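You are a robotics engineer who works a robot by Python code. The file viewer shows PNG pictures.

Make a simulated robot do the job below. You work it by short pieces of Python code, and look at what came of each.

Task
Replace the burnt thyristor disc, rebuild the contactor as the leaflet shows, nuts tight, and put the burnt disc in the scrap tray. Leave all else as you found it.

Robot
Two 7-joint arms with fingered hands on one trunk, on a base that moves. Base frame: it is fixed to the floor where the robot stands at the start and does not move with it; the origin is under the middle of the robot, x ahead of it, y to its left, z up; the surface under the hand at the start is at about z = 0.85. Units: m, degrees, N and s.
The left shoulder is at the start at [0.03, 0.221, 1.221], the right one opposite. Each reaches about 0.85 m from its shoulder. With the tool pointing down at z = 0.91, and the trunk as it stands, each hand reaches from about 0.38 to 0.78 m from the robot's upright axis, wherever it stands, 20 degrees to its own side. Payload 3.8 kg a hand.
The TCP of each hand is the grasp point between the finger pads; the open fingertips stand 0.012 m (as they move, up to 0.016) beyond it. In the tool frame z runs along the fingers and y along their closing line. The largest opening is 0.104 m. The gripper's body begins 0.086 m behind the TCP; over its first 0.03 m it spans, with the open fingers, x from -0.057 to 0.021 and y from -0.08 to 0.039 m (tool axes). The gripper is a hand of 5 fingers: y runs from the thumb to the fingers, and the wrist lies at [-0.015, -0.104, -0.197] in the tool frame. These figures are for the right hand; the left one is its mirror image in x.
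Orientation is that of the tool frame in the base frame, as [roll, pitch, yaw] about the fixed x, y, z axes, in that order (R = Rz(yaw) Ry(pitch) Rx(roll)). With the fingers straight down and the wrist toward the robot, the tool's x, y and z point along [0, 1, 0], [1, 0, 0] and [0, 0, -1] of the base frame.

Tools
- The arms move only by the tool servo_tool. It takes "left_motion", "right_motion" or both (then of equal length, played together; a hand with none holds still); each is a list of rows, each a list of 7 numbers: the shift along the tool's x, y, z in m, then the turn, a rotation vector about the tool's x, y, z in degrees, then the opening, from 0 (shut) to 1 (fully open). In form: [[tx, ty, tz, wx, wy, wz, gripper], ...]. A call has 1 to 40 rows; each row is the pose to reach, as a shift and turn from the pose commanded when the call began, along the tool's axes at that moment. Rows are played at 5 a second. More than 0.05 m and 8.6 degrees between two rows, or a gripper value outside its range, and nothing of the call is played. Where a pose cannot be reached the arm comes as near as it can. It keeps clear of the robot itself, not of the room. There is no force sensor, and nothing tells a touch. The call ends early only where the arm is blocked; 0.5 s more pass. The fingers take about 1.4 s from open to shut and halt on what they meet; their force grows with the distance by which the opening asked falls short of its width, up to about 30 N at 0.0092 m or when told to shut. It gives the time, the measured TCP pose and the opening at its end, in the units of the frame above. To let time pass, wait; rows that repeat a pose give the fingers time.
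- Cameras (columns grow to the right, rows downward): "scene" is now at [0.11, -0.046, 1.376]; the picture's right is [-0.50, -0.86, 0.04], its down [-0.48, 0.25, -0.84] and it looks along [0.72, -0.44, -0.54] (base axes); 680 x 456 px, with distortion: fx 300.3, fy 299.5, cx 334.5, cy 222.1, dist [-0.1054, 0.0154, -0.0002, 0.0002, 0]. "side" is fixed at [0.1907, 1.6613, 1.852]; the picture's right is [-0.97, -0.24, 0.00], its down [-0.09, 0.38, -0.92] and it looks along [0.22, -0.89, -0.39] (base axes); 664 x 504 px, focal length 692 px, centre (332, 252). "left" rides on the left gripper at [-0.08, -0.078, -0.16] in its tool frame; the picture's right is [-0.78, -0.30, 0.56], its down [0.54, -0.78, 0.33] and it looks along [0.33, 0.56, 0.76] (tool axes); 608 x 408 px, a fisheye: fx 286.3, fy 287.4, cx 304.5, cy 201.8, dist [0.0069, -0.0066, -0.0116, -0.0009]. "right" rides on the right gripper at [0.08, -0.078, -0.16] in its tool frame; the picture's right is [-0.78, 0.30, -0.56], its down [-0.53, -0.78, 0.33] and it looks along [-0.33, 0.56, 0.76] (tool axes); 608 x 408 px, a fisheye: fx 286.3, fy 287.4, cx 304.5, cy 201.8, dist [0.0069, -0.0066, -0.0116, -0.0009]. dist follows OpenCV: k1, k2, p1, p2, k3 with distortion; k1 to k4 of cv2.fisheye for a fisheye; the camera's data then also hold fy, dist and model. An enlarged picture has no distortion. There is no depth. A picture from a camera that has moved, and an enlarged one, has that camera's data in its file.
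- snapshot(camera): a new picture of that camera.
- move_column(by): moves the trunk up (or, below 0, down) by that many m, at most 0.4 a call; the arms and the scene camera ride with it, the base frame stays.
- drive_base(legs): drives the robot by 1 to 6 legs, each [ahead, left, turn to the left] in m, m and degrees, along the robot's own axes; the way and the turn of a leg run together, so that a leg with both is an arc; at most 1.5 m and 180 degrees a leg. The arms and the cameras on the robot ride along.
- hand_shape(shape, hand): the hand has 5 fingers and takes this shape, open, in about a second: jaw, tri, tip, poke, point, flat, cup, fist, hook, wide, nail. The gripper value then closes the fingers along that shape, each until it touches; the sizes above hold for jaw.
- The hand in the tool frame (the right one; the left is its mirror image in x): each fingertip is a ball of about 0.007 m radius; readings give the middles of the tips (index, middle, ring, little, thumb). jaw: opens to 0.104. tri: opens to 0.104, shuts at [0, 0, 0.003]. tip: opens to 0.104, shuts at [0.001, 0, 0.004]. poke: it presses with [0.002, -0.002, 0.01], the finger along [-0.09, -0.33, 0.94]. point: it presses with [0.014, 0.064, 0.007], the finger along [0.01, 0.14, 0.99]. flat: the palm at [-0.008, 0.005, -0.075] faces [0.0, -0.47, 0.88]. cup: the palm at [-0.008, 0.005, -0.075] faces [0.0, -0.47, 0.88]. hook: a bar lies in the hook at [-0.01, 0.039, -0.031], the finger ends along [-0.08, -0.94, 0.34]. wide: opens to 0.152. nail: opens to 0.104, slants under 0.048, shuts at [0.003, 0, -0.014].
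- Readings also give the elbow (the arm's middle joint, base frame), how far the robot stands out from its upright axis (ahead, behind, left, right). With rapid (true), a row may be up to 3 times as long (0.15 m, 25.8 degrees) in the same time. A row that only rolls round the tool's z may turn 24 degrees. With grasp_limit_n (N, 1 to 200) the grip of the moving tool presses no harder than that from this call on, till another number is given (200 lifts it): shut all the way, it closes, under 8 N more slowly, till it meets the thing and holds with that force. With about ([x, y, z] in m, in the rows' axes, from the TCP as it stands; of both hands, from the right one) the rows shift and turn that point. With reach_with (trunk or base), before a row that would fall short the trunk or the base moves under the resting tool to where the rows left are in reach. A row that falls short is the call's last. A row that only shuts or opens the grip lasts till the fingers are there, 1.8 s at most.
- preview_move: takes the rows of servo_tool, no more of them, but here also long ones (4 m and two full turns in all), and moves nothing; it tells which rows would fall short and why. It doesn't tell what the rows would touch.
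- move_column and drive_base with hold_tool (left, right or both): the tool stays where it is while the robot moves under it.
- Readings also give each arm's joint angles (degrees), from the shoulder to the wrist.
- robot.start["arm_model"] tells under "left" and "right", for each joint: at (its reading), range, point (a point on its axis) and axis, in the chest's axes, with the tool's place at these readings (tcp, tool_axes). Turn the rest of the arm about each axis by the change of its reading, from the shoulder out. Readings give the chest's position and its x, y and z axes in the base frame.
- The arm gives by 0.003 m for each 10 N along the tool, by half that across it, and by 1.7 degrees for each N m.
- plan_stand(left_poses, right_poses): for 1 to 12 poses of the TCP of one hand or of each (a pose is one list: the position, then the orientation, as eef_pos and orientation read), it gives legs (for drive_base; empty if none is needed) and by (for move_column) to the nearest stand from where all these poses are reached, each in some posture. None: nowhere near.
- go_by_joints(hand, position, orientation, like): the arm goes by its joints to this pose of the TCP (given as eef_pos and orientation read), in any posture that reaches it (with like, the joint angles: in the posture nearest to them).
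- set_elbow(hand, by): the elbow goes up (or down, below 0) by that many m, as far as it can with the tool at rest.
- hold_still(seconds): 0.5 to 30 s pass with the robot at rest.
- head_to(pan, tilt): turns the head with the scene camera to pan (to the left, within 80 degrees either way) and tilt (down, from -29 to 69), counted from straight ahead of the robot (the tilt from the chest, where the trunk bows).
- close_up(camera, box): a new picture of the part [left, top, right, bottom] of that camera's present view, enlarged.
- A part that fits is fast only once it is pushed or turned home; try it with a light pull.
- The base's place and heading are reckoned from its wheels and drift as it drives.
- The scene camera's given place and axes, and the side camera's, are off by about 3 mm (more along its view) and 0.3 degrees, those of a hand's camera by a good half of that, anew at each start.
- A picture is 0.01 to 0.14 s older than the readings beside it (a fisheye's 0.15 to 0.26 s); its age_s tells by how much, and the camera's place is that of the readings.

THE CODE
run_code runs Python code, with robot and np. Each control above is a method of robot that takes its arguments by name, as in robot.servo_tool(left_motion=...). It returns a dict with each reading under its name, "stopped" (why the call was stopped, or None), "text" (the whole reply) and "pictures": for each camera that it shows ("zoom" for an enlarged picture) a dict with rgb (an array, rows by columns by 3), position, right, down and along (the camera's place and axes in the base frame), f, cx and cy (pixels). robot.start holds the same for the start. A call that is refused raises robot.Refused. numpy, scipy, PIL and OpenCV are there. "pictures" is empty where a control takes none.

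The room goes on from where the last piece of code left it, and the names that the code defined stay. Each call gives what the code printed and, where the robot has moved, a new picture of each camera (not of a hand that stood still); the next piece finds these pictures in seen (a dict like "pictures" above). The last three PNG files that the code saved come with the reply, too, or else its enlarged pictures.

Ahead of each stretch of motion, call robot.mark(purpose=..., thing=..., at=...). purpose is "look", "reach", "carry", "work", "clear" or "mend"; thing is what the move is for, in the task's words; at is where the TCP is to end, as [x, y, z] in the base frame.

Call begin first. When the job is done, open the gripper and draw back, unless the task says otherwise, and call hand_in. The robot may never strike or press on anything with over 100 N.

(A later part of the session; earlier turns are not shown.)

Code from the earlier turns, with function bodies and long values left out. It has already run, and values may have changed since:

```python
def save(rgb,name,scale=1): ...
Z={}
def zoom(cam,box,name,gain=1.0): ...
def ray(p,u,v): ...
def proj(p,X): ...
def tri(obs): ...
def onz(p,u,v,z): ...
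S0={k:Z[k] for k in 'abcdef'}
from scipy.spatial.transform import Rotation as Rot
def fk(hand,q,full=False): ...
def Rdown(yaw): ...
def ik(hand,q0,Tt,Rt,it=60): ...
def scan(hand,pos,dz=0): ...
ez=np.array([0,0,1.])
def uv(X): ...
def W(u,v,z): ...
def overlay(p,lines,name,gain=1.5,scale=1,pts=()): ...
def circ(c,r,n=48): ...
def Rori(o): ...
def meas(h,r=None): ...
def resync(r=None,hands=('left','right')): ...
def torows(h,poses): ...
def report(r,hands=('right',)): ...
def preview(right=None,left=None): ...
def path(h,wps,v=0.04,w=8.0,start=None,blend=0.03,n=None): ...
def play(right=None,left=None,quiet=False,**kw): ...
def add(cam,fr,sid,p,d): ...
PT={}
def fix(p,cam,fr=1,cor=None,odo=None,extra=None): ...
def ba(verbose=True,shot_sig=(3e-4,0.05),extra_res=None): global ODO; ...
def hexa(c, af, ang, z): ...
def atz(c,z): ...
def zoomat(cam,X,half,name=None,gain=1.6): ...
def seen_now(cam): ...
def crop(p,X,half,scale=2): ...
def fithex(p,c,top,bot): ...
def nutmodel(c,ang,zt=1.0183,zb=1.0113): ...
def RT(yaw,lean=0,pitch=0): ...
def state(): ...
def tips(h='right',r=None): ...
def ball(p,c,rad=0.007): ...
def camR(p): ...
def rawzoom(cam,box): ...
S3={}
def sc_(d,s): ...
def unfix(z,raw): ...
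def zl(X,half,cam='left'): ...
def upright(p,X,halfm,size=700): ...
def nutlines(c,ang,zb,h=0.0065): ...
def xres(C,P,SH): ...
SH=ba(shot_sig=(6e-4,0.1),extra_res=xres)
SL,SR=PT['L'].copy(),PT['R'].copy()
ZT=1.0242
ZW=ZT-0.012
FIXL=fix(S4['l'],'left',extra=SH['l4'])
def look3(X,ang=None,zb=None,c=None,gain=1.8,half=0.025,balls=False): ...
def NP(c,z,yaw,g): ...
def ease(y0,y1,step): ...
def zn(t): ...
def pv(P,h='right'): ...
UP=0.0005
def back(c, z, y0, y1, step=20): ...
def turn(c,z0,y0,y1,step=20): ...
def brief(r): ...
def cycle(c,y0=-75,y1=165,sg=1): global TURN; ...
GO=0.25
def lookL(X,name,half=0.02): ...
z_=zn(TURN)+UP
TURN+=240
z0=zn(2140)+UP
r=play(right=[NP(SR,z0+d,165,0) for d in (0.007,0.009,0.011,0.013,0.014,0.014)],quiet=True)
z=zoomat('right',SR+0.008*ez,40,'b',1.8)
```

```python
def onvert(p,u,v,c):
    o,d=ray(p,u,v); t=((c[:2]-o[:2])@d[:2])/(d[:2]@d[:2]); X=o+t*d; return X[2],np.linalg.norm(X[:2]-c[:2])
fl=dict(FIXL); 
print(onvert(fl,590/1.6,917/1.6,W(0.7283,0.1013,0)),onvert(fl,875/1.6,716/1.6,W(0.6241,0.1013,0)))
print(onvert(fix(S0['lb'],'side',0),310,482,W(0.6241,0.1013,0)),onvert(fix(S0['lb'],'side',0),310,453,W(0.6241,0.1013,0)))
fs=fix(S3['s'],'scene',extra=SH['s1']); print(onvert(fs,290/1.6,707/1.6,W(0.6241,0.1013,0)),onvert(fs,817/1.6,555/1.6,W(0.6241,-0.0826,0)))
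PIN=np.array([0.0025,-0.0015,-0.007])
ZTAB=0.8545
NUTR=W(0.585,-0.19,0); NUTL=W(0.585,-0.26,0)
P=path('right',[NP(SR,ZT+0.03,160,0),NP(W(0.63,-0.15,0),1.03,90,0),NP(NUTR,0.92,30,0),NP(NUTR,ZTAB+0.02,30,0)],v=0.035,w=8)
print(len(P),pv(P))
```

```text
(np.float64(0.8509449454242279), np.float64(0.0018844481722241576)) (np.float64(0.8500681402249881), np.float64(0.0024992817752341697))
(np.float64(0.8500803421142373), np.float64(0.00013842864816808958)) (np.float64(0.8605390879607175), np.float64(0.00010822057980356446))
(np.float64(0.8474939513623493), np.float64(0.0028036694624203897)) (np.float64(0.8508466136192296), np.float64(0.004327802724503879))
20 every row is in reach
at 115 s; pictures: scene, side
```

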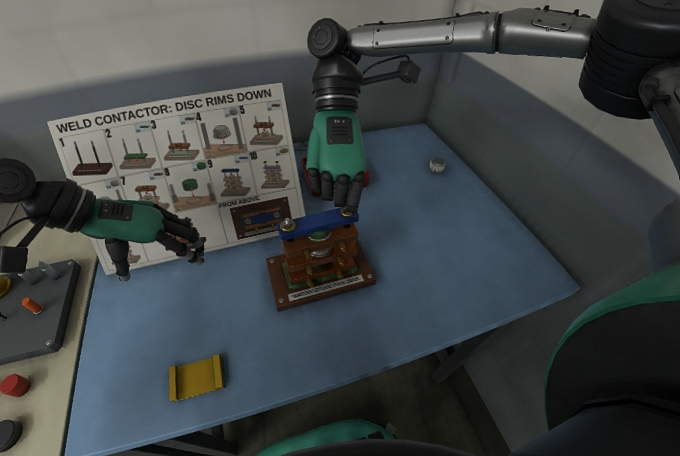

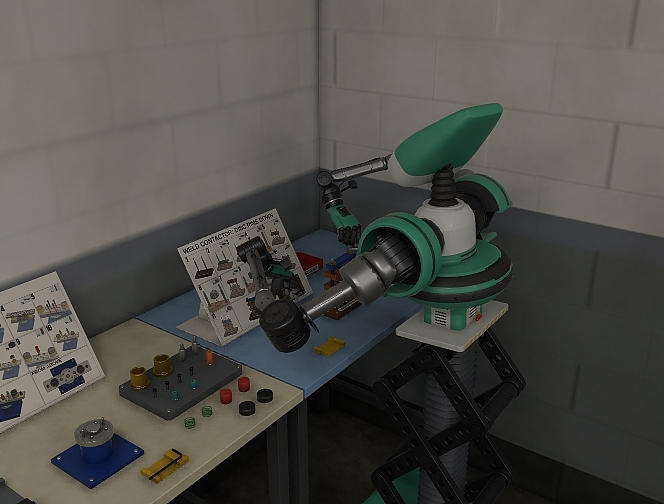

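```python
ZTAB=0.8503
robot.mark(purpose='carry',thing='right nut',at=list(NP(NUTR,ZTAB+0.002,30,0)[0]))
P=path('right',[NP(SR,ZT+0.025,160,0),NP(W(0.63,-0.15,0),1.02,90,0),NP(NUTR,0.90,30,0),NP(NUTR,ZTAB+0.012,30,0)+(0.02,),NP(NUTR,ZTAB+0.0025,30,0)+(0.005,)],v=0.035,w=8)
P+=[P[-1]]
r=play(right=P); print(r['right_fingertips'])
def look2(X,half=0.025,gain=1.8,pts=()):
    z=zoomat('right',X,half*1800); Z['b']=z; overlay(z,[],'b.png',gain,pts=pts)
    z=upright(zl(X,half*800,'scene'),X,half,600); Z['c']=z; overlay(z,[],'c.png',gain,pts=pts)
look2(atz(NUTR,ZTAB+0.004))
```

```text
t 120.1 stopped None out [0.501, 0.367, 0.515, 0.552]
right uvz [ 0.5888 -0.1916  0.8463] err mm [ 1.2299 -0.1366  0.5   ] rot err [ 0.    0.1  -0.09] w 0.0069 q [-45.9, 58.0, 24.7, 129.7, 62.5, -45.4, -11.4] elbow [ 0.2002 -0.3484  1.1062]
[[0.0034, 0.0102, -0.013], [-0.0081, -0.0019, -0.059], [-0.0252, -0.0042, -0.0662], [-0.0368, -0.0048, -0.0711], [0.0017, -0.0133, -0.0155]]
at 120 s; pictures: scene, right, side, b.png, c.png
```

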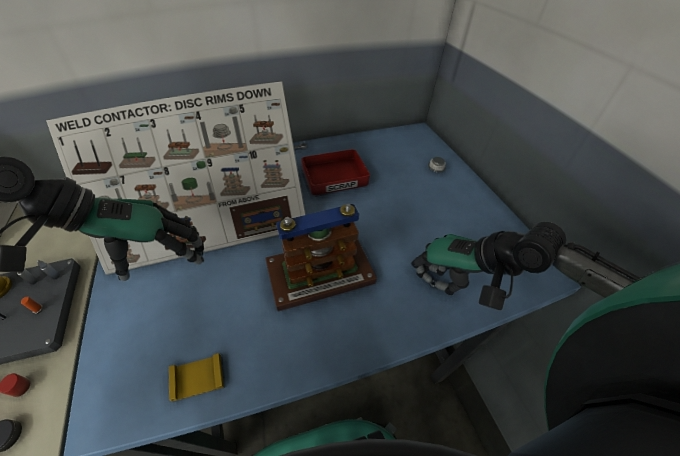

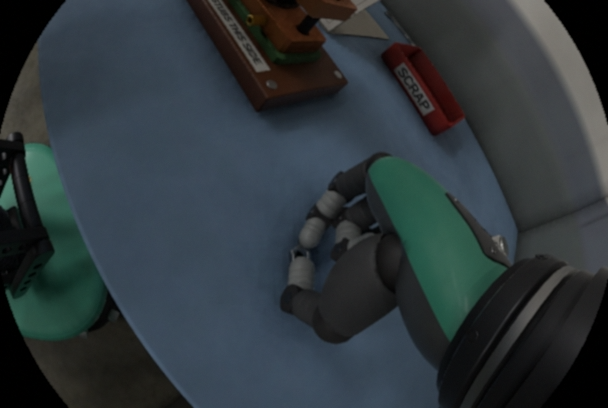

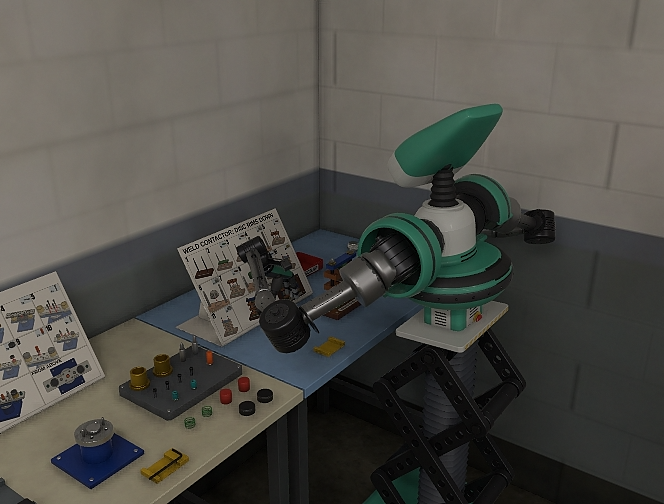

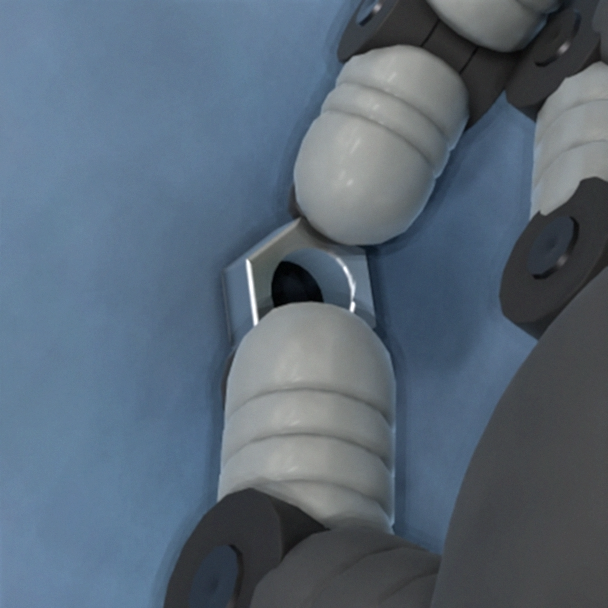

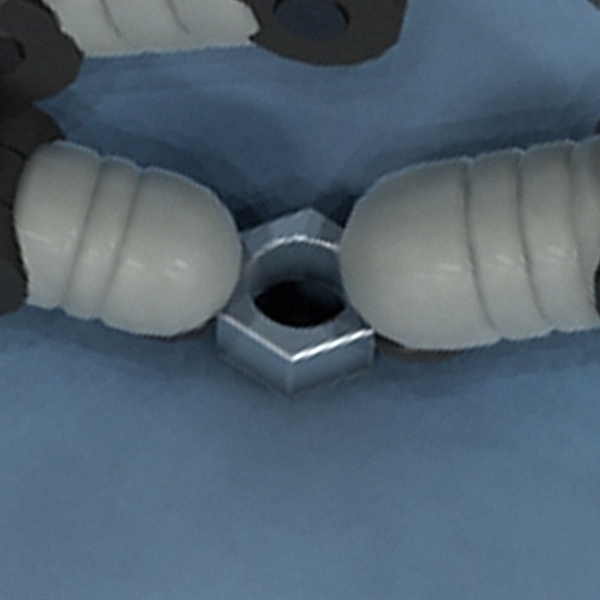

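```python
def toleft(y0):
    return [NP(NUTR,ZTAB+0.0025,30,0.25)]+path('right',[NP(NUTR,ZTAB+0.03,28,0.25)+(0.025,),NP(W(0.62,-0.13,0),1.04,-15,0.22),NP(W(0.665,0.03,0),1.06,y0+15,0.185),NP(SL,ZT+0.012,y0,0.185)],v=0.04,w=8,start=NP(NUTR,ZTAB+0.0025,30,0.25))
for y0,y1 in ((-90,210),(-90,150),(-30,210)):
    P=toleft(y0)[::2]+[NP(SL,ZW,y0,0.18)]
    P+=[NP(SL,ZW,y,0) for y in np.linspace(y0,y1,11)[1:]]+[NP(SL,ZW,y,0) for y in np.linspace(y1,y0,11)[1:]]
    print(y0,y1,len(P),pv(P))
```

```text
-90 210 30 right hand would fall short: row 3, 4, 5, 6, 7, 8, 9, 10, 11 (row 3: joint 4 at its end (1 is at the shoulder); short by 0.007 m and 2.0 degrees; another posture of the arm reaches the last pose; with reach_with the robot looks for a place from which the rows are in reach)
-90 150 30 right hand would fall short: row 3, 4, 5, 6, 7, 8, 9, 10, 11 (row 3: joint 4 at its end (1 is at the shoulder); short by 0.007 m and 2.0 degrees; another posture of the arm reaches the last pose; with reach_with the robot looks for a place from which the rows are in reach)
-30 210 29 right hand would fall short: row 3, 4, 5, 6, 7, 8 (row 3: joint 4 at its end (1 is at the shoulder); short by 0.004 m and 1.0 degrees; another posture of the arm reaches the last pose; with reach_with the robot looks for a place from which the rows are in reach)
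at 120 s; pictures: scene, side
```

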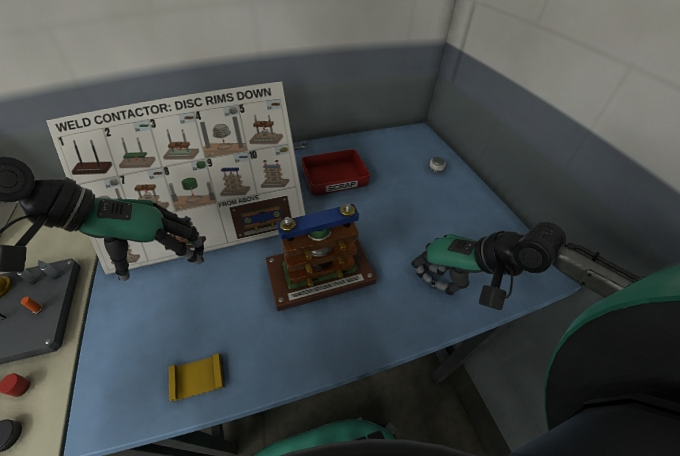

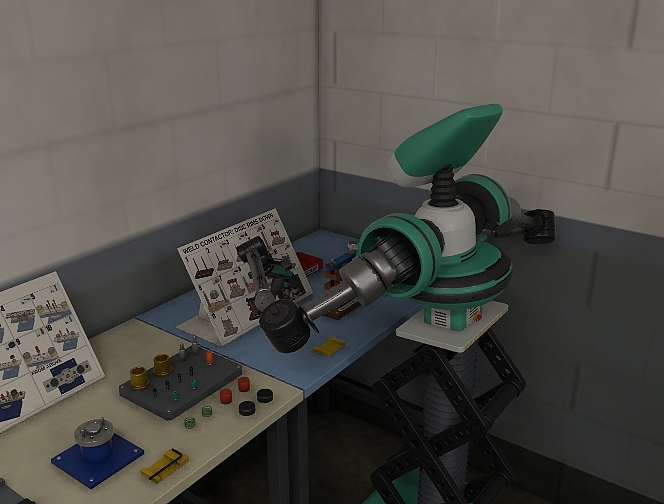

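```python
def toleft(y0):
    return [NP(NUTR,ZTAB+0.0025,30,0.25)]+path('right',[NP(NUTR,ZTAB+0.025,30,0.25)+(0.025,),NP(W(0.69,-0.17,0),1.0,5,0.22),NP(W(0.70,-0.08,0),1.06,-25,0.2),NP(W(0.685,0.03,0),1.06,y0+15,0.185),NP(SL,ZT+0.012,y0,0.185)],v=0.04,w=8,start=NP(NUTR,ZTAB+0.0025,30,0.25))
for y0,y1 in ((-90,210),(-90,150),(-30,210)):
    P=toleft(y0)[::2]+[NP(SL,ZW,y0,0.18)]
    P+=[NP(SL,ZW,y,0) for y in np.linspace(y0,y1,11)[1:]]+[NP(SL,ZW,y,0) for y in np.linspace(y1,y0,11)[1:]]
    print(y0,y1,len(P),pv(P))
```

```text
-90 210 31 right hand would fall short: row 8, 9, 10, 11, 12, 13, 14, 19, 20, 21, 22, 23, 24, 29, 30, 31 (row 8: joint 1, 2 at its end (1 is at the shoulder); short by 0.005 m and 2.0 degrees; another posture of the arm reaches the last pose; with reach_with the robot looks for a place from which the rows are in reach)
-90 150 31 right hand would fall short: row 8, 9, 10, 11, 12, 13, 14, 21, 22, 29, 30, 31 (row 8: joint 1, 2 at its end (1 is at the shoulder); short by 0.005 m and 2.0 degrees; another posture of the arm reaches the last pose; with reach_with the robot looks for a place from which the rows are in reach)
-30 210 29 right hand would fall short: row 9, 10, 16, 17, 18, 19, 20, 21, 22, 29 (row 9: joint 1, 2 at its end (1 is at the shoulder); short by 0.025 m and 3.0 degrees; another posture of the arm reaches the last pose; with reach_with the robot looks for a place from which the rows are in reach)
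at 120 s; pictures: scene, side
```

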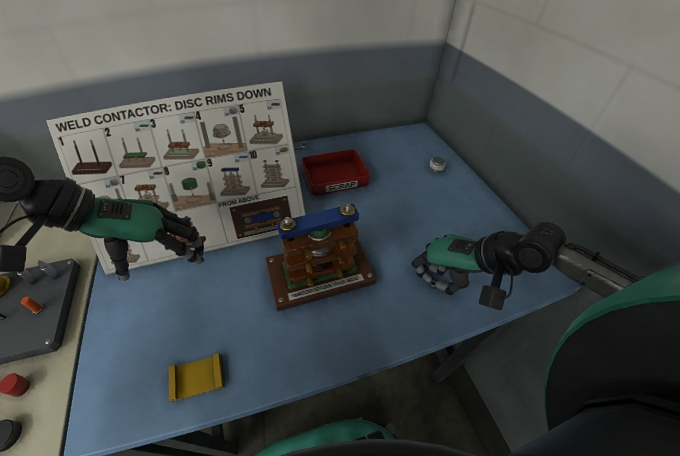

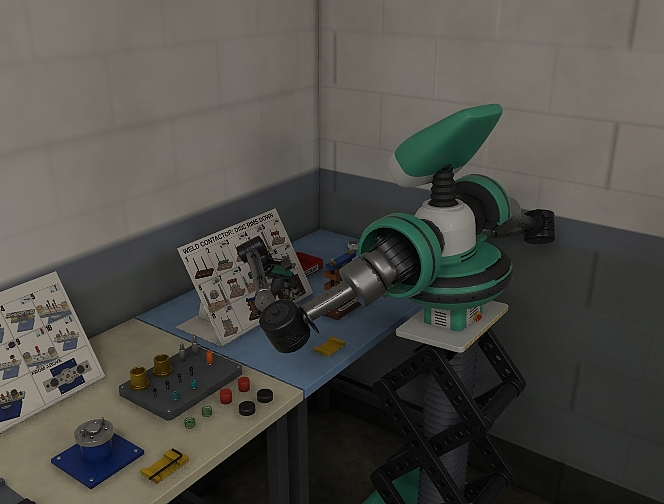

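```python
def toleft(y0,u1,z1,ya,yb,u2=0.72):
    return [NP(NUTR,ZTAB+0.0025,30,0.25)]+path('right',[NP(NUTR,ZTAB+0.02,30,0.25)+(0.02,),NP(W(u1,-0.17,0),z1,ya,0.22),NP(W(u2,-0.10,0),1.05,yb,0.2),NP(W(0.69,0.03,0),1.055,(yb+2*y0)/3,0.185),NP(SL,ZT+0.012,y0,0.185)],v=0.04,w=8,start=NP(NUTR,ZTAB+0.0025,30,0.25))
def thin(P,k): return P[k-1::k]+([P[-1]] if len(P)%k else [])
for y0,y1 in ((-90,210),(-30,210)):
  for u1,z1,ya,yb,u2 in ((0.72,0.92,10,-20,0.73),(0.76,0.93,10,-20,0.76),(0.70,0.92,-10,-50,0.70),(0.72,0.95,30,30,0.72),(0.68,0.92,0,-30,0.70)):
    P0=toleft(y0,u1,z1,ya,yb,u2); P=thin(P0,2)+[NP(SL,ZW,y0,0.18)]
    P+=[NP(SL,ZW,y,0) for y in np.linspace(y0,y1,11)[1:]]+[NP(SL,ZW,y,0) for y in np.linspace(y1,y0,11)[1:]]
    print(y0,y1,u1,z1,ya,yb,len(P0),len(P),pv(P)[:150])
```

```text
-90 210 0.72 0.92 10 -20 19 31 every row is in reach
-90 210 0.76 0.93 10 -20 21 32 every row is in reach
-90 210 0.7 0.92 -10 -50 18 30 every row is in reach
-90 210 0.72 0.95 30 30 25 34 right hand would fall short: row 10, 11, 12, 13, 14, 15, 16, 17, 22, 23, 24, 25, 26, 27, 32, 33, 34 (row 10: joint 1, 2 at its end (1 is at the should
-90 210 0.68 0.92 0 -30 18 30 every row is in reach
-30 210 0.72 0.92 10 -20 15 29 every row is in reach
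-30 210 0.76 0.93 10 -20 16 29 every row is in reach
-30 210 0.7 0.92 -10 -50 18 30 every row is in reach
-30 210 0.72 0.95 30 30 18 30 every row is in reach
-30 210 0.68 0.92 0 -30 15 29 every row is in reach
at 120 s; pictures: scene, side
```

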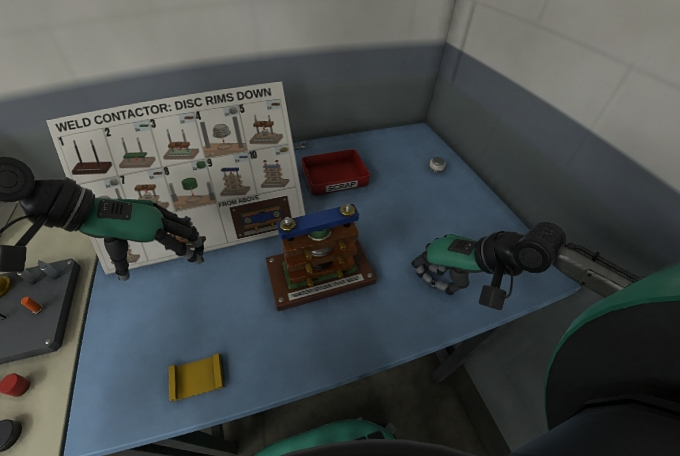

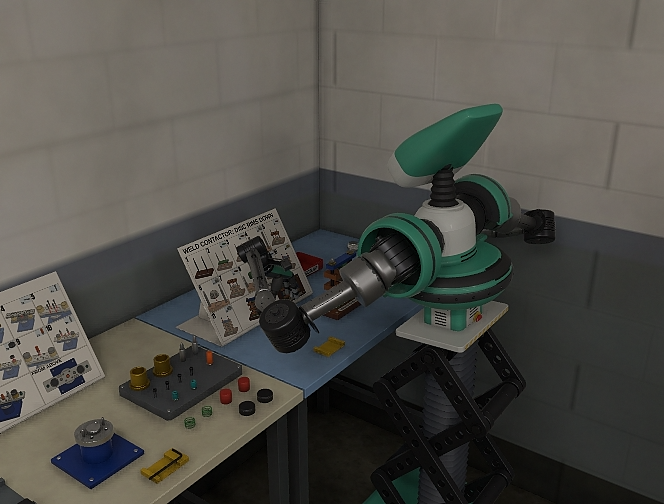

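```python
robot.mark(purpose='reach',thing='left nut',at=list(NP(SL,ZW,-90,0)[0]))
P=toleft(-90,0.72,0.92,10,-20,0.73)+[NP(SL,ZW+0.012,-90,0.185),NP(SL,ZW+0.004,-90,0.185),NP(SL,ZW+0.0005,-90,0.185),NP(SL,ZW+0.0005,-90,0.185)]
r=play(right=P); print(r['right_fingertips'])
look3(SL-0.005*ez)
```

```text
t 125.9 stopped None out [0.501, 0.367, 0.516, 0.343]
right uvz [0.6757 0.0572 1.0058] err mm [2.206  1.1272 0.1   ] rot err [0.2  0.   0.01] w 0.0195 q [112.5, 13.2, -111.3, 98.4, 99.0, -107.6, 169.0] elbow [ 0.5728 -0.1431  1.2988]
[[0.0032, 0.0165, -0.014], [-0.0083, -0.0042, -0.0469], [-0.0248, -0.0062, -0.0554], [-0.0356, -0.0083, -0.0623], [0.0026, -0.0182, -0.0147]]
at 126 s; pictures: scene, right, side, a.png, b.png, c.png
```

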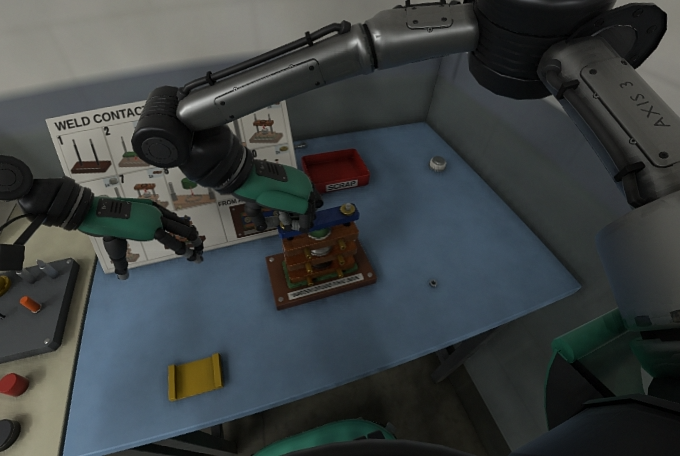

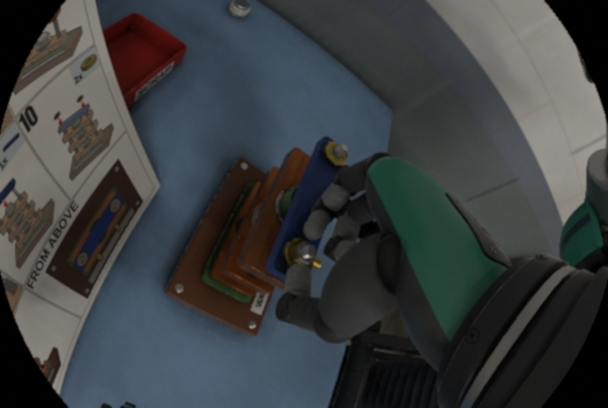

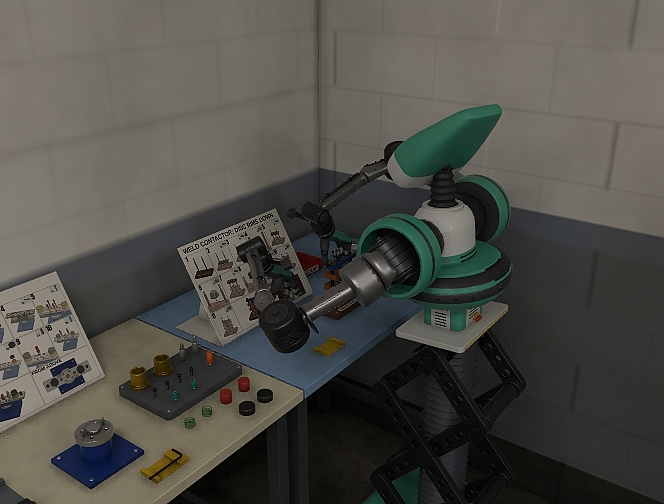

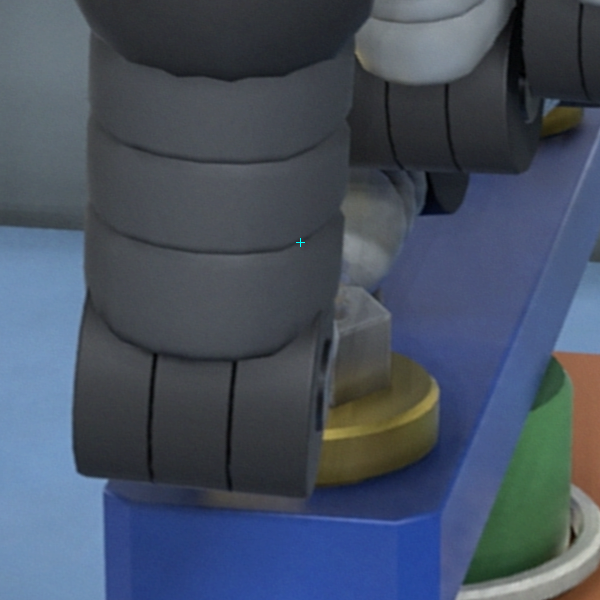

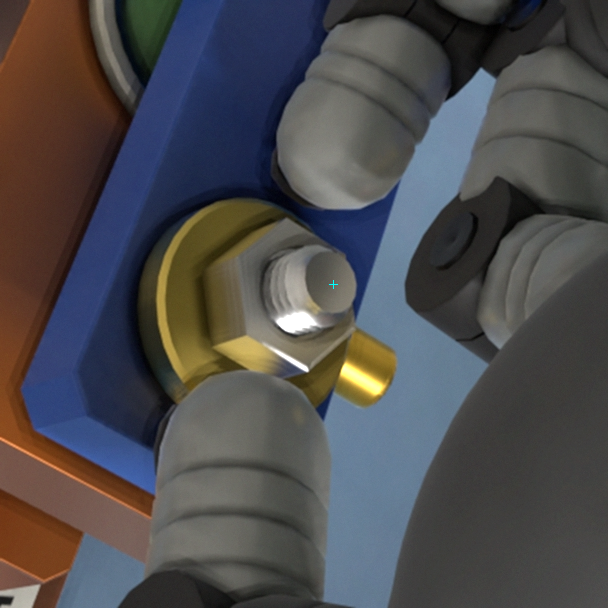

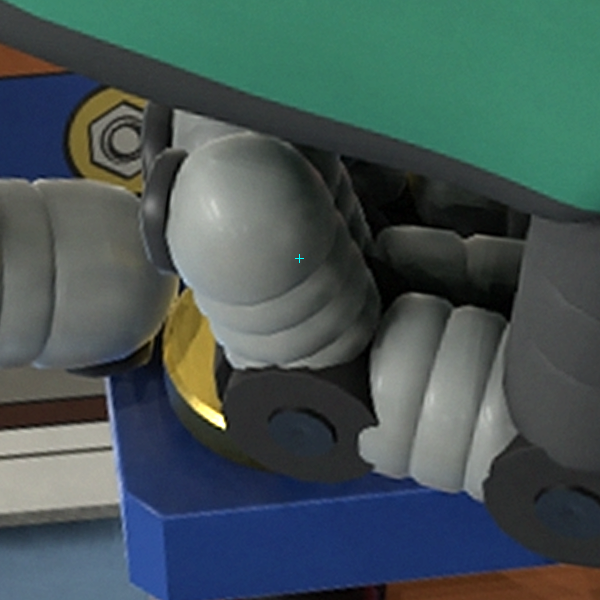

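```python
robot.mark(purpose='work',thing='left nut',at=list(NP(SL,ZW,210,0)[0]))
TURN=0; UP=0.0004
P=[NP(SL,ZW+UP,-90,0)]+[NP(SL,ZW+UP,y,0) for y in (-86,-79,-70)]+[NP(SL,ZW+UP+0.00125*(y+90)/360,y,0) for y in list(np.arange(-56,200,17))+[207,210]]
r=play(right=P,grasp_limit_n=20,quiet=True); TURN=300; brief(r)
z=lookL(SL-0.005*ez,'a',0.025); z=zoomat('right',SL-0.005*ez,45,'b',1.8)
```

```text
t 131.4 turn 300 w 0.0063 tips [  3.6   9.9 -13.1] [  4.2 -12.2 -15.6] err [ 0.6 -0.5  0.1] q [102.7, 14.8, -105.1, 78.8, 120.7, -110.6, -146.8]
at 131 s; pictures: scene, right, side, a.png, b.png
```

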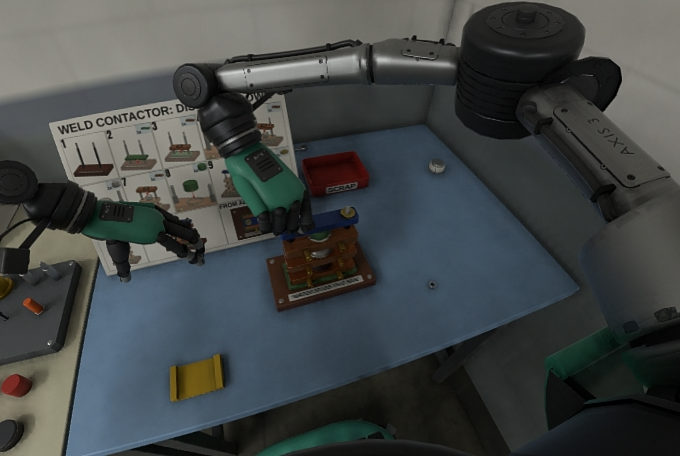

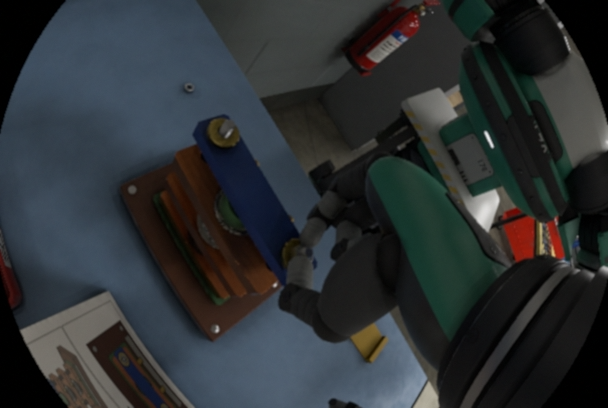

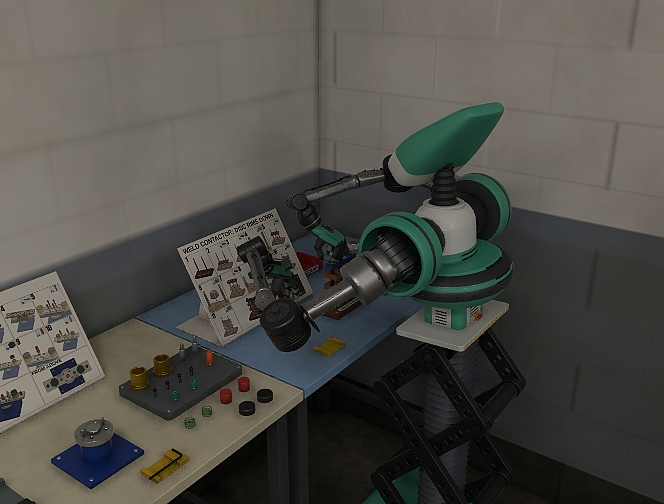

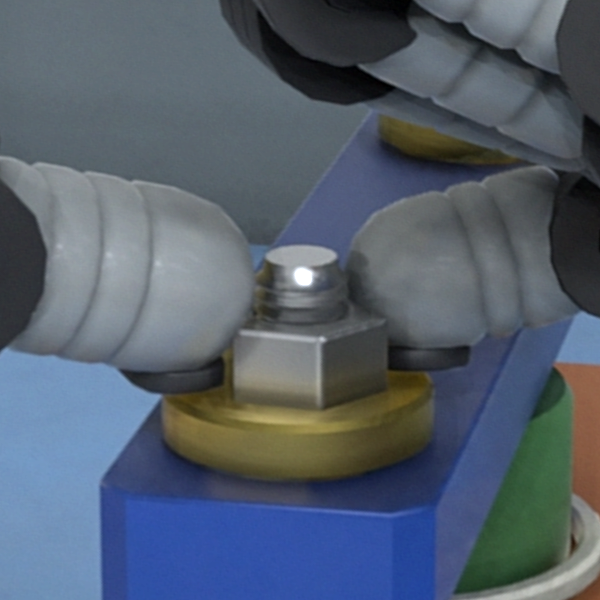

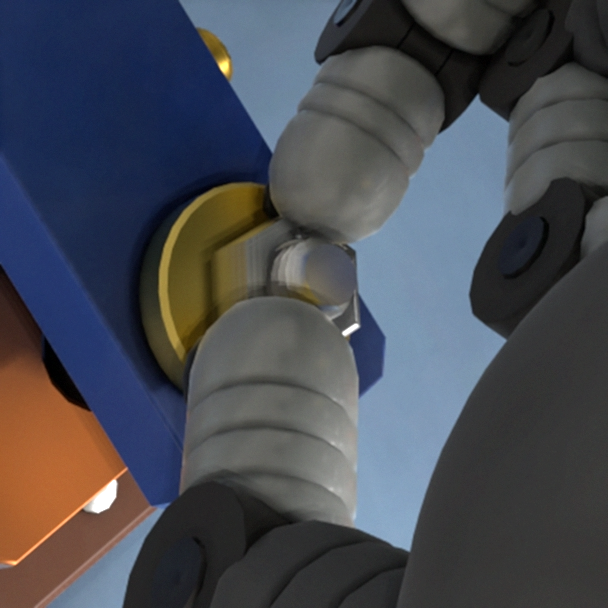

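```python
GO=0.235
def cycle(c,y0=-75,y1=165,sg=1,step=22,dz=0,**kw):
    global TURN
    z=zn(TURN)+UP+dz
    a,b=(y0,y1) if sg>0 else (y1,y0)
    r=play(right=back(c,z,b,a,step)+turn(c,z,a,b,step),quiet=True,**kw); TURN+=sg*(y1-y0); brief(r)
    if not 0.005<r['right_gripper_width']<0.016: raise RuntimeError('grip')
    return r
cycle(SL,-90,210,grasp_limit_n=10); cycle(SL,-90,210)
z=lookL(SL-0.003*ez,'a',0.025)
for i in range(3): cycle(SL,-90,210)
z=lookL(SL-0.003*ez,'b',0.025)
```

```text
t 140.7 turn 600 w 0.0073 tips [  4.3   9.2 -13.3] [  3.  -13.4 -15.9] err [ 0.8 -0.4  0.3] q [104.1, 14.5, -106.8, 78.7, 122.5, -109.5, -147.3]
t 150.1 turn 900 w 0.008 tips [  4.8  10.1 -13. ] [  3.6 -13.2 -14.9] err [0.7 0.5 0.5] q [104.0, 14.5, -106.3, 78.5, 122.7, -109.9, -147.2]
t 159.7 turn 1200 w 0.0069 tips [  3.2  10.1 -13. ] [  3.6 -13.2 -14.9] err [0.5 0.3 2.3] q [103.5, 14.7, -105.8, 78.8, 121.7, -110.2, -147.1]
t 169.2 turn 1500 w 0.0075 tips [  3.2  10.1 -13. ] [  2.7 -13.4 -15.1] err [ 0.5  0.1 -1.1] q [104.6, 14.6, -106.2, 79.1, 122.3, -110.1, -146.8]
t 178.4 turn 1800 w 0.0077 tips [  3.4   9.9 -13.6] [  2.7 -13.1 -14.9] err [ 0.2 -0.6 -0.1] q [105.6, 14.3, -107.4, 78.9, 123.6, -109.9, -147.5]
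at 178 s; pictures: scene, right, side, a.png, b.png
```

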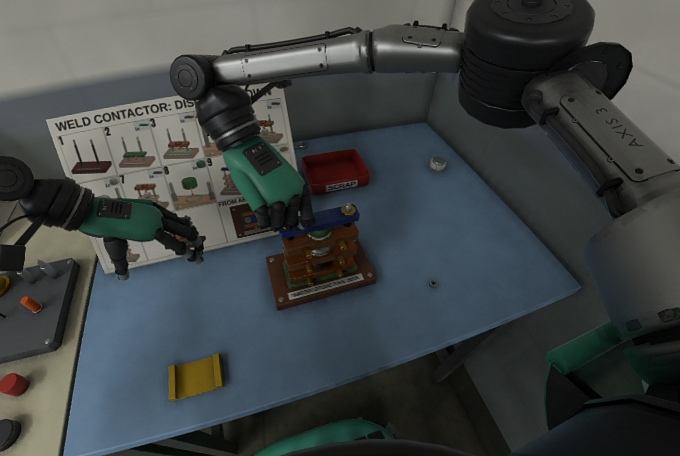

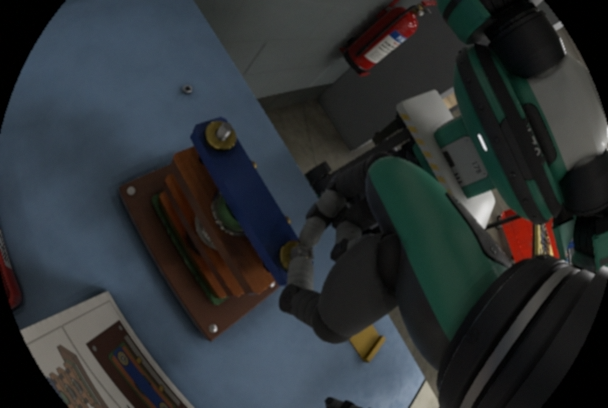

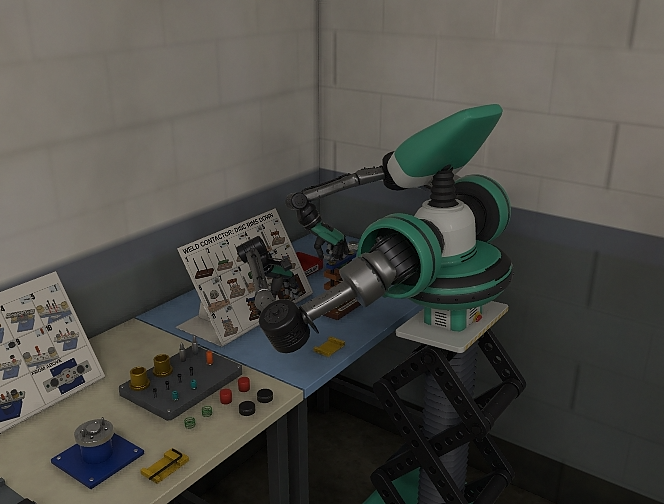

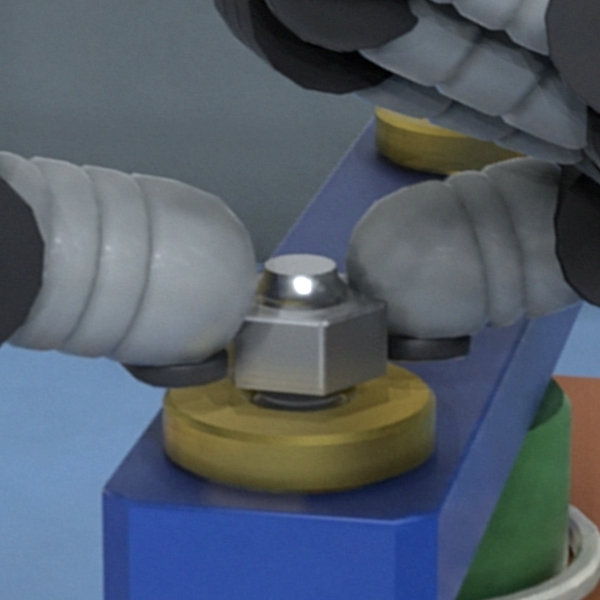

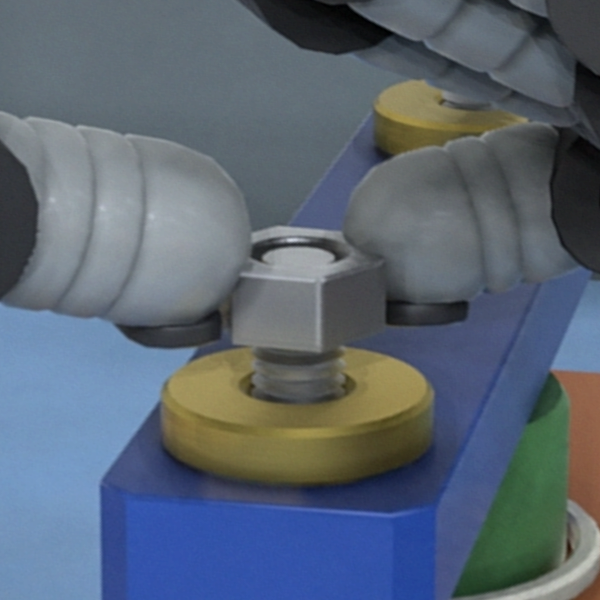

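```python
z0=zn(1800)+UP
for ye in (235,230,225,220):
    P=[NP(SL,z0+0.0003*i,y,0) for i,y in enumerate(np.linspace(210,ye,4)[1:])]+[NP(SL,z0+0.004,ye,0)]
    t=pv(P); print(ye,t[:120])
    if t.startswith('every'): break
if t.startswith('every'):
    P=P[:3]+[NP(SL,z0+0.0018,ye,0),NP(SL,z0+0.003,ye,0),NP(SL,z0+0.003,ye,0)]
    r=play(right=P,quiet=True); brief(r)
    z=lookL(SL-0.003*ez,'a',0.025)
```

```text
235 every row is in reach
t 179.8 turn 1800 w 0.0076 tips [  3.4   9.9 -13.6] [  2.7 -13.1 -14.9] err [ 0.7 -1.1 -1.3] q [107.4, 12.6, -107.7, 85.0, 113.4, -112.8, -165.7]
at 180 s; pictures: scene, right, side, a.png
```

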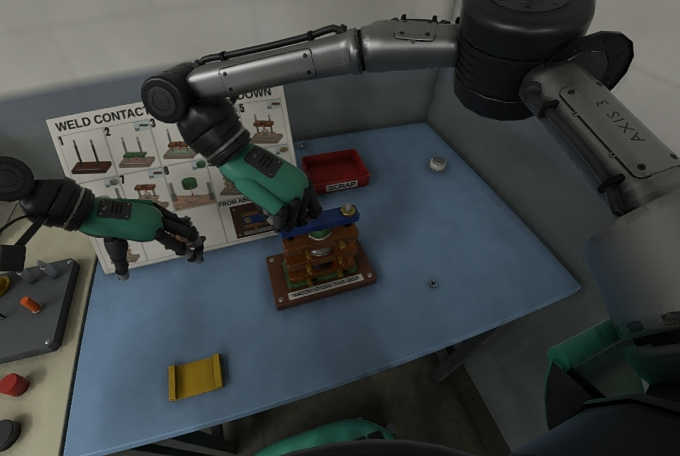

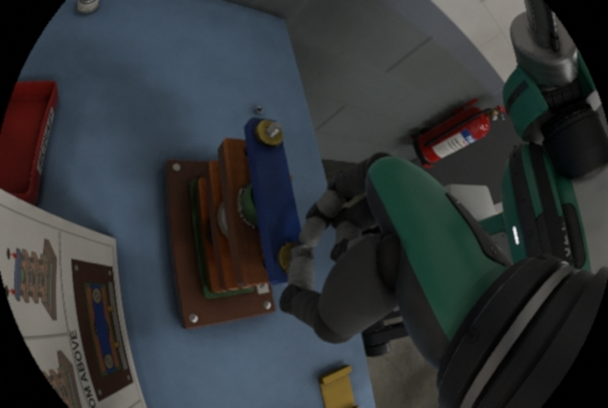

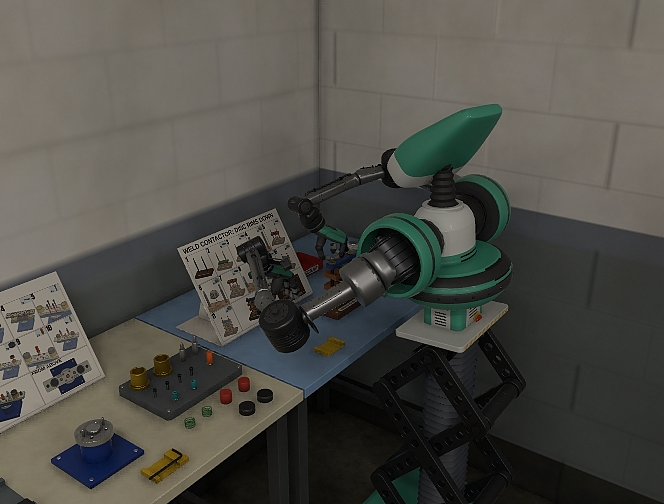

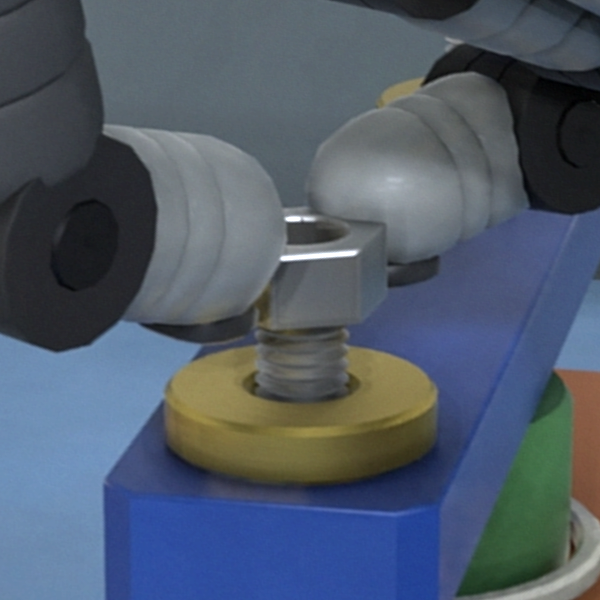

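```python
NUTL=W(0.585,-0.265,0)
robot.mark(purpose='carry',thing='left nut',at=list(NP(NUTL,ZTAB+0.001,30,0)[0]))
P=[NP(SL,z0+d,235,0) for d in (0.005,0.008,0.012)]
P+=path('right',[NP(SL,ZT+0.025,222,0),NP(W(0.69,-0.12,0),1.05,150,0),NP(W(0.66,-0.22,0),0.96,85,0),NP(NUTL,0.885,30,0),NP(NUTL,ZTAB+0.01,30,0)+(0.015,),NP(NUTL,ZTAB+0.0012,30,0)+(0.005,)],v=0.035,w=8.3,start=P[-1])
P+=[P[-1]]
t=pv(P); print(len(P),t)
if t.startswith('every'):
    r=play(right=P); print(r['right_fingertips'])
    look2(atz(NUTL,ZTAB+0.004))
```

```text
34 every row is in reach
t 186.7 stopped None out [0.501, 0.367, 0.516, 0.57]
right uvz [ 0.5867 -0.2667  0.8447] err mm [-0.8709 -0.2793  0.2   ] rot err [ 0.3  -0.   -0.09] w 0.0068 q [98.8, 109.0, -126.9, 120.0, 88.8, -28.5, -27.3] elbow [ 0.2174 -0.3832  1.1995]
[[0.0034, 0.0099, -0.0136], [-0.0078, -0.0021, -0.0591], [-0.0251, -0.0042, -0.0668], [-0.0378, -0.006, -0.0706], [0.0027, -0.0131, -0.0149]]
at 187 s; pictures: scene, right, side, b.png, c.png
```

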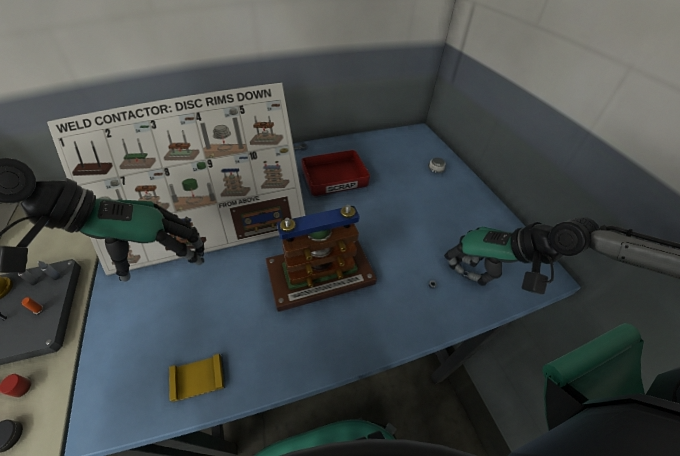

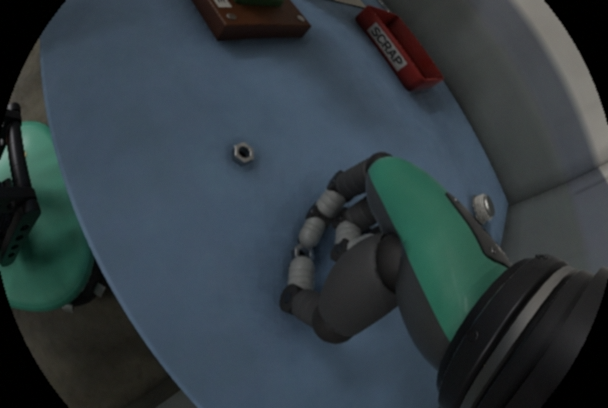

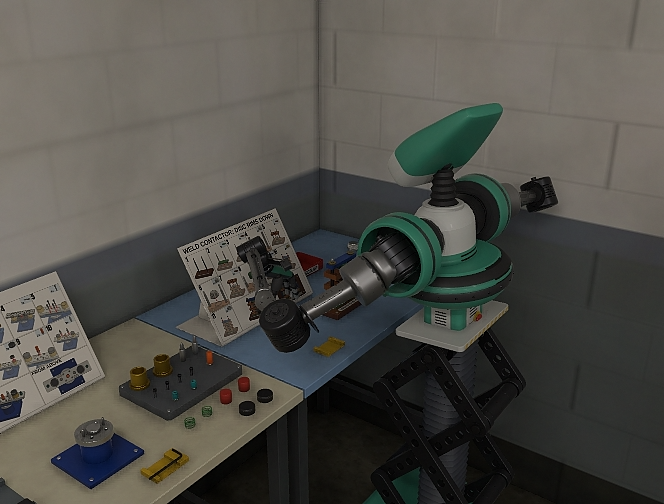

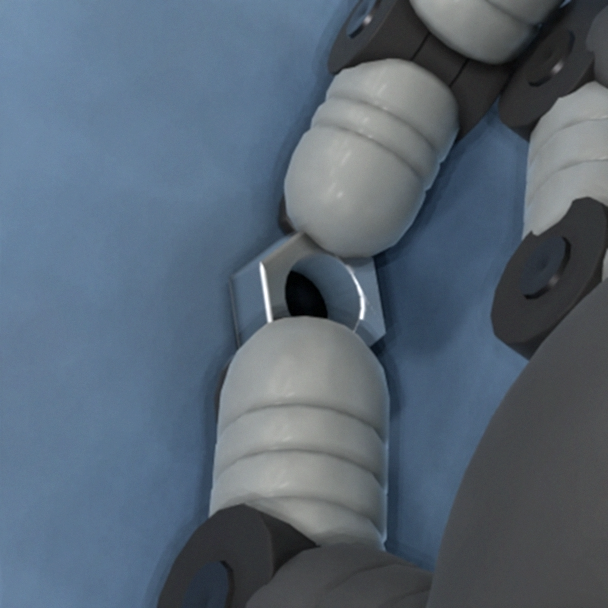

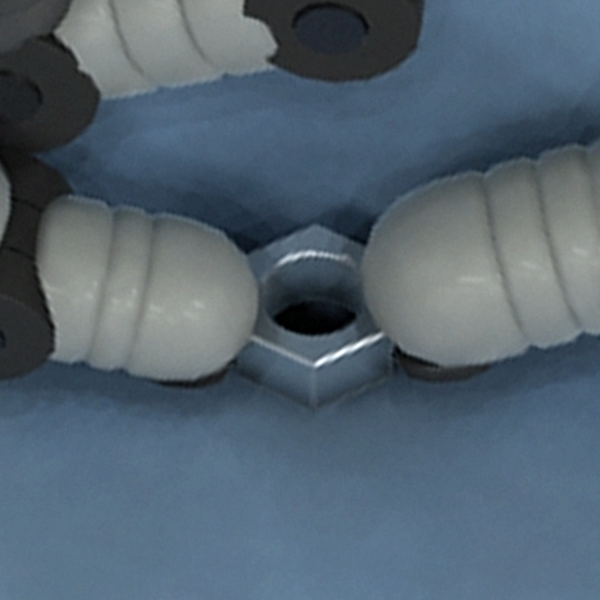

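```python
UC,VC=uv((SL+SR)/2)[:2]; print(UC,VC)
def boxl(u,v,z0,z1,du,dv,col='red',yaw=0):
    c,s=np.cos(np.radians(yaw)),np.sin(np.radians(yaw))
    cs=[(u+c*a*du/2-s*b*dv/2,v+s*a*du/2+c*b*dv/2) for a,b in ((-1,-1),(1,-1),(1,1),(-1,1),(-1,-1))]
    L=[(np.array([W(a,b,z) for a,b in cs]),col) for z in (z0,z1)]
    return L+[(np.array([W(a,b,z0),W(a,b,z1)]),col) for a,b in cs[:4]]
def nudge(p,X,q):
    """turn the camera a hair so that X falls on pixel q"""
    o,d=ray(p,*q); t=(X-o)/np.linalg.norm(X-o); ax=np.cross(d,t); Rr=Rot.from_rotvec(ax).as_matrix()
    z=dict(p); z.update({k:Rr@p[k] for k in ('right','down','along')}); return z
M=boxl(UC,VC,0.997,1.009,0.025,0.122)+boxl(UC,VC,0.9628,0.9788,0.043,0.122,'yellow')+boxl(UC,VC,0.9208,0.9368,0.043,0.122,'yellow')+boxl(UC,VC,0.8785,0.8945,0.043,0.122,'yellow')
X=W(UC,VC,0.96)
z=upright(zl(X,75,'scene'),X,0.095,950); Z['a']=z; overlay(z,M,'a.png',1.8,pts=[SL,SR,PT['rFL'],PT['rFR']])
z=upright(zl(X,95),X,0.095,950); Z['b']=z; overlay(z,M,'b.png',1.8,pts=[SL,SR,PT['rFL'],PT['rBL']])
```

```text
0.675925925590086 0.009526896195188808
at 187 s; pictures: a.png, b.png
```

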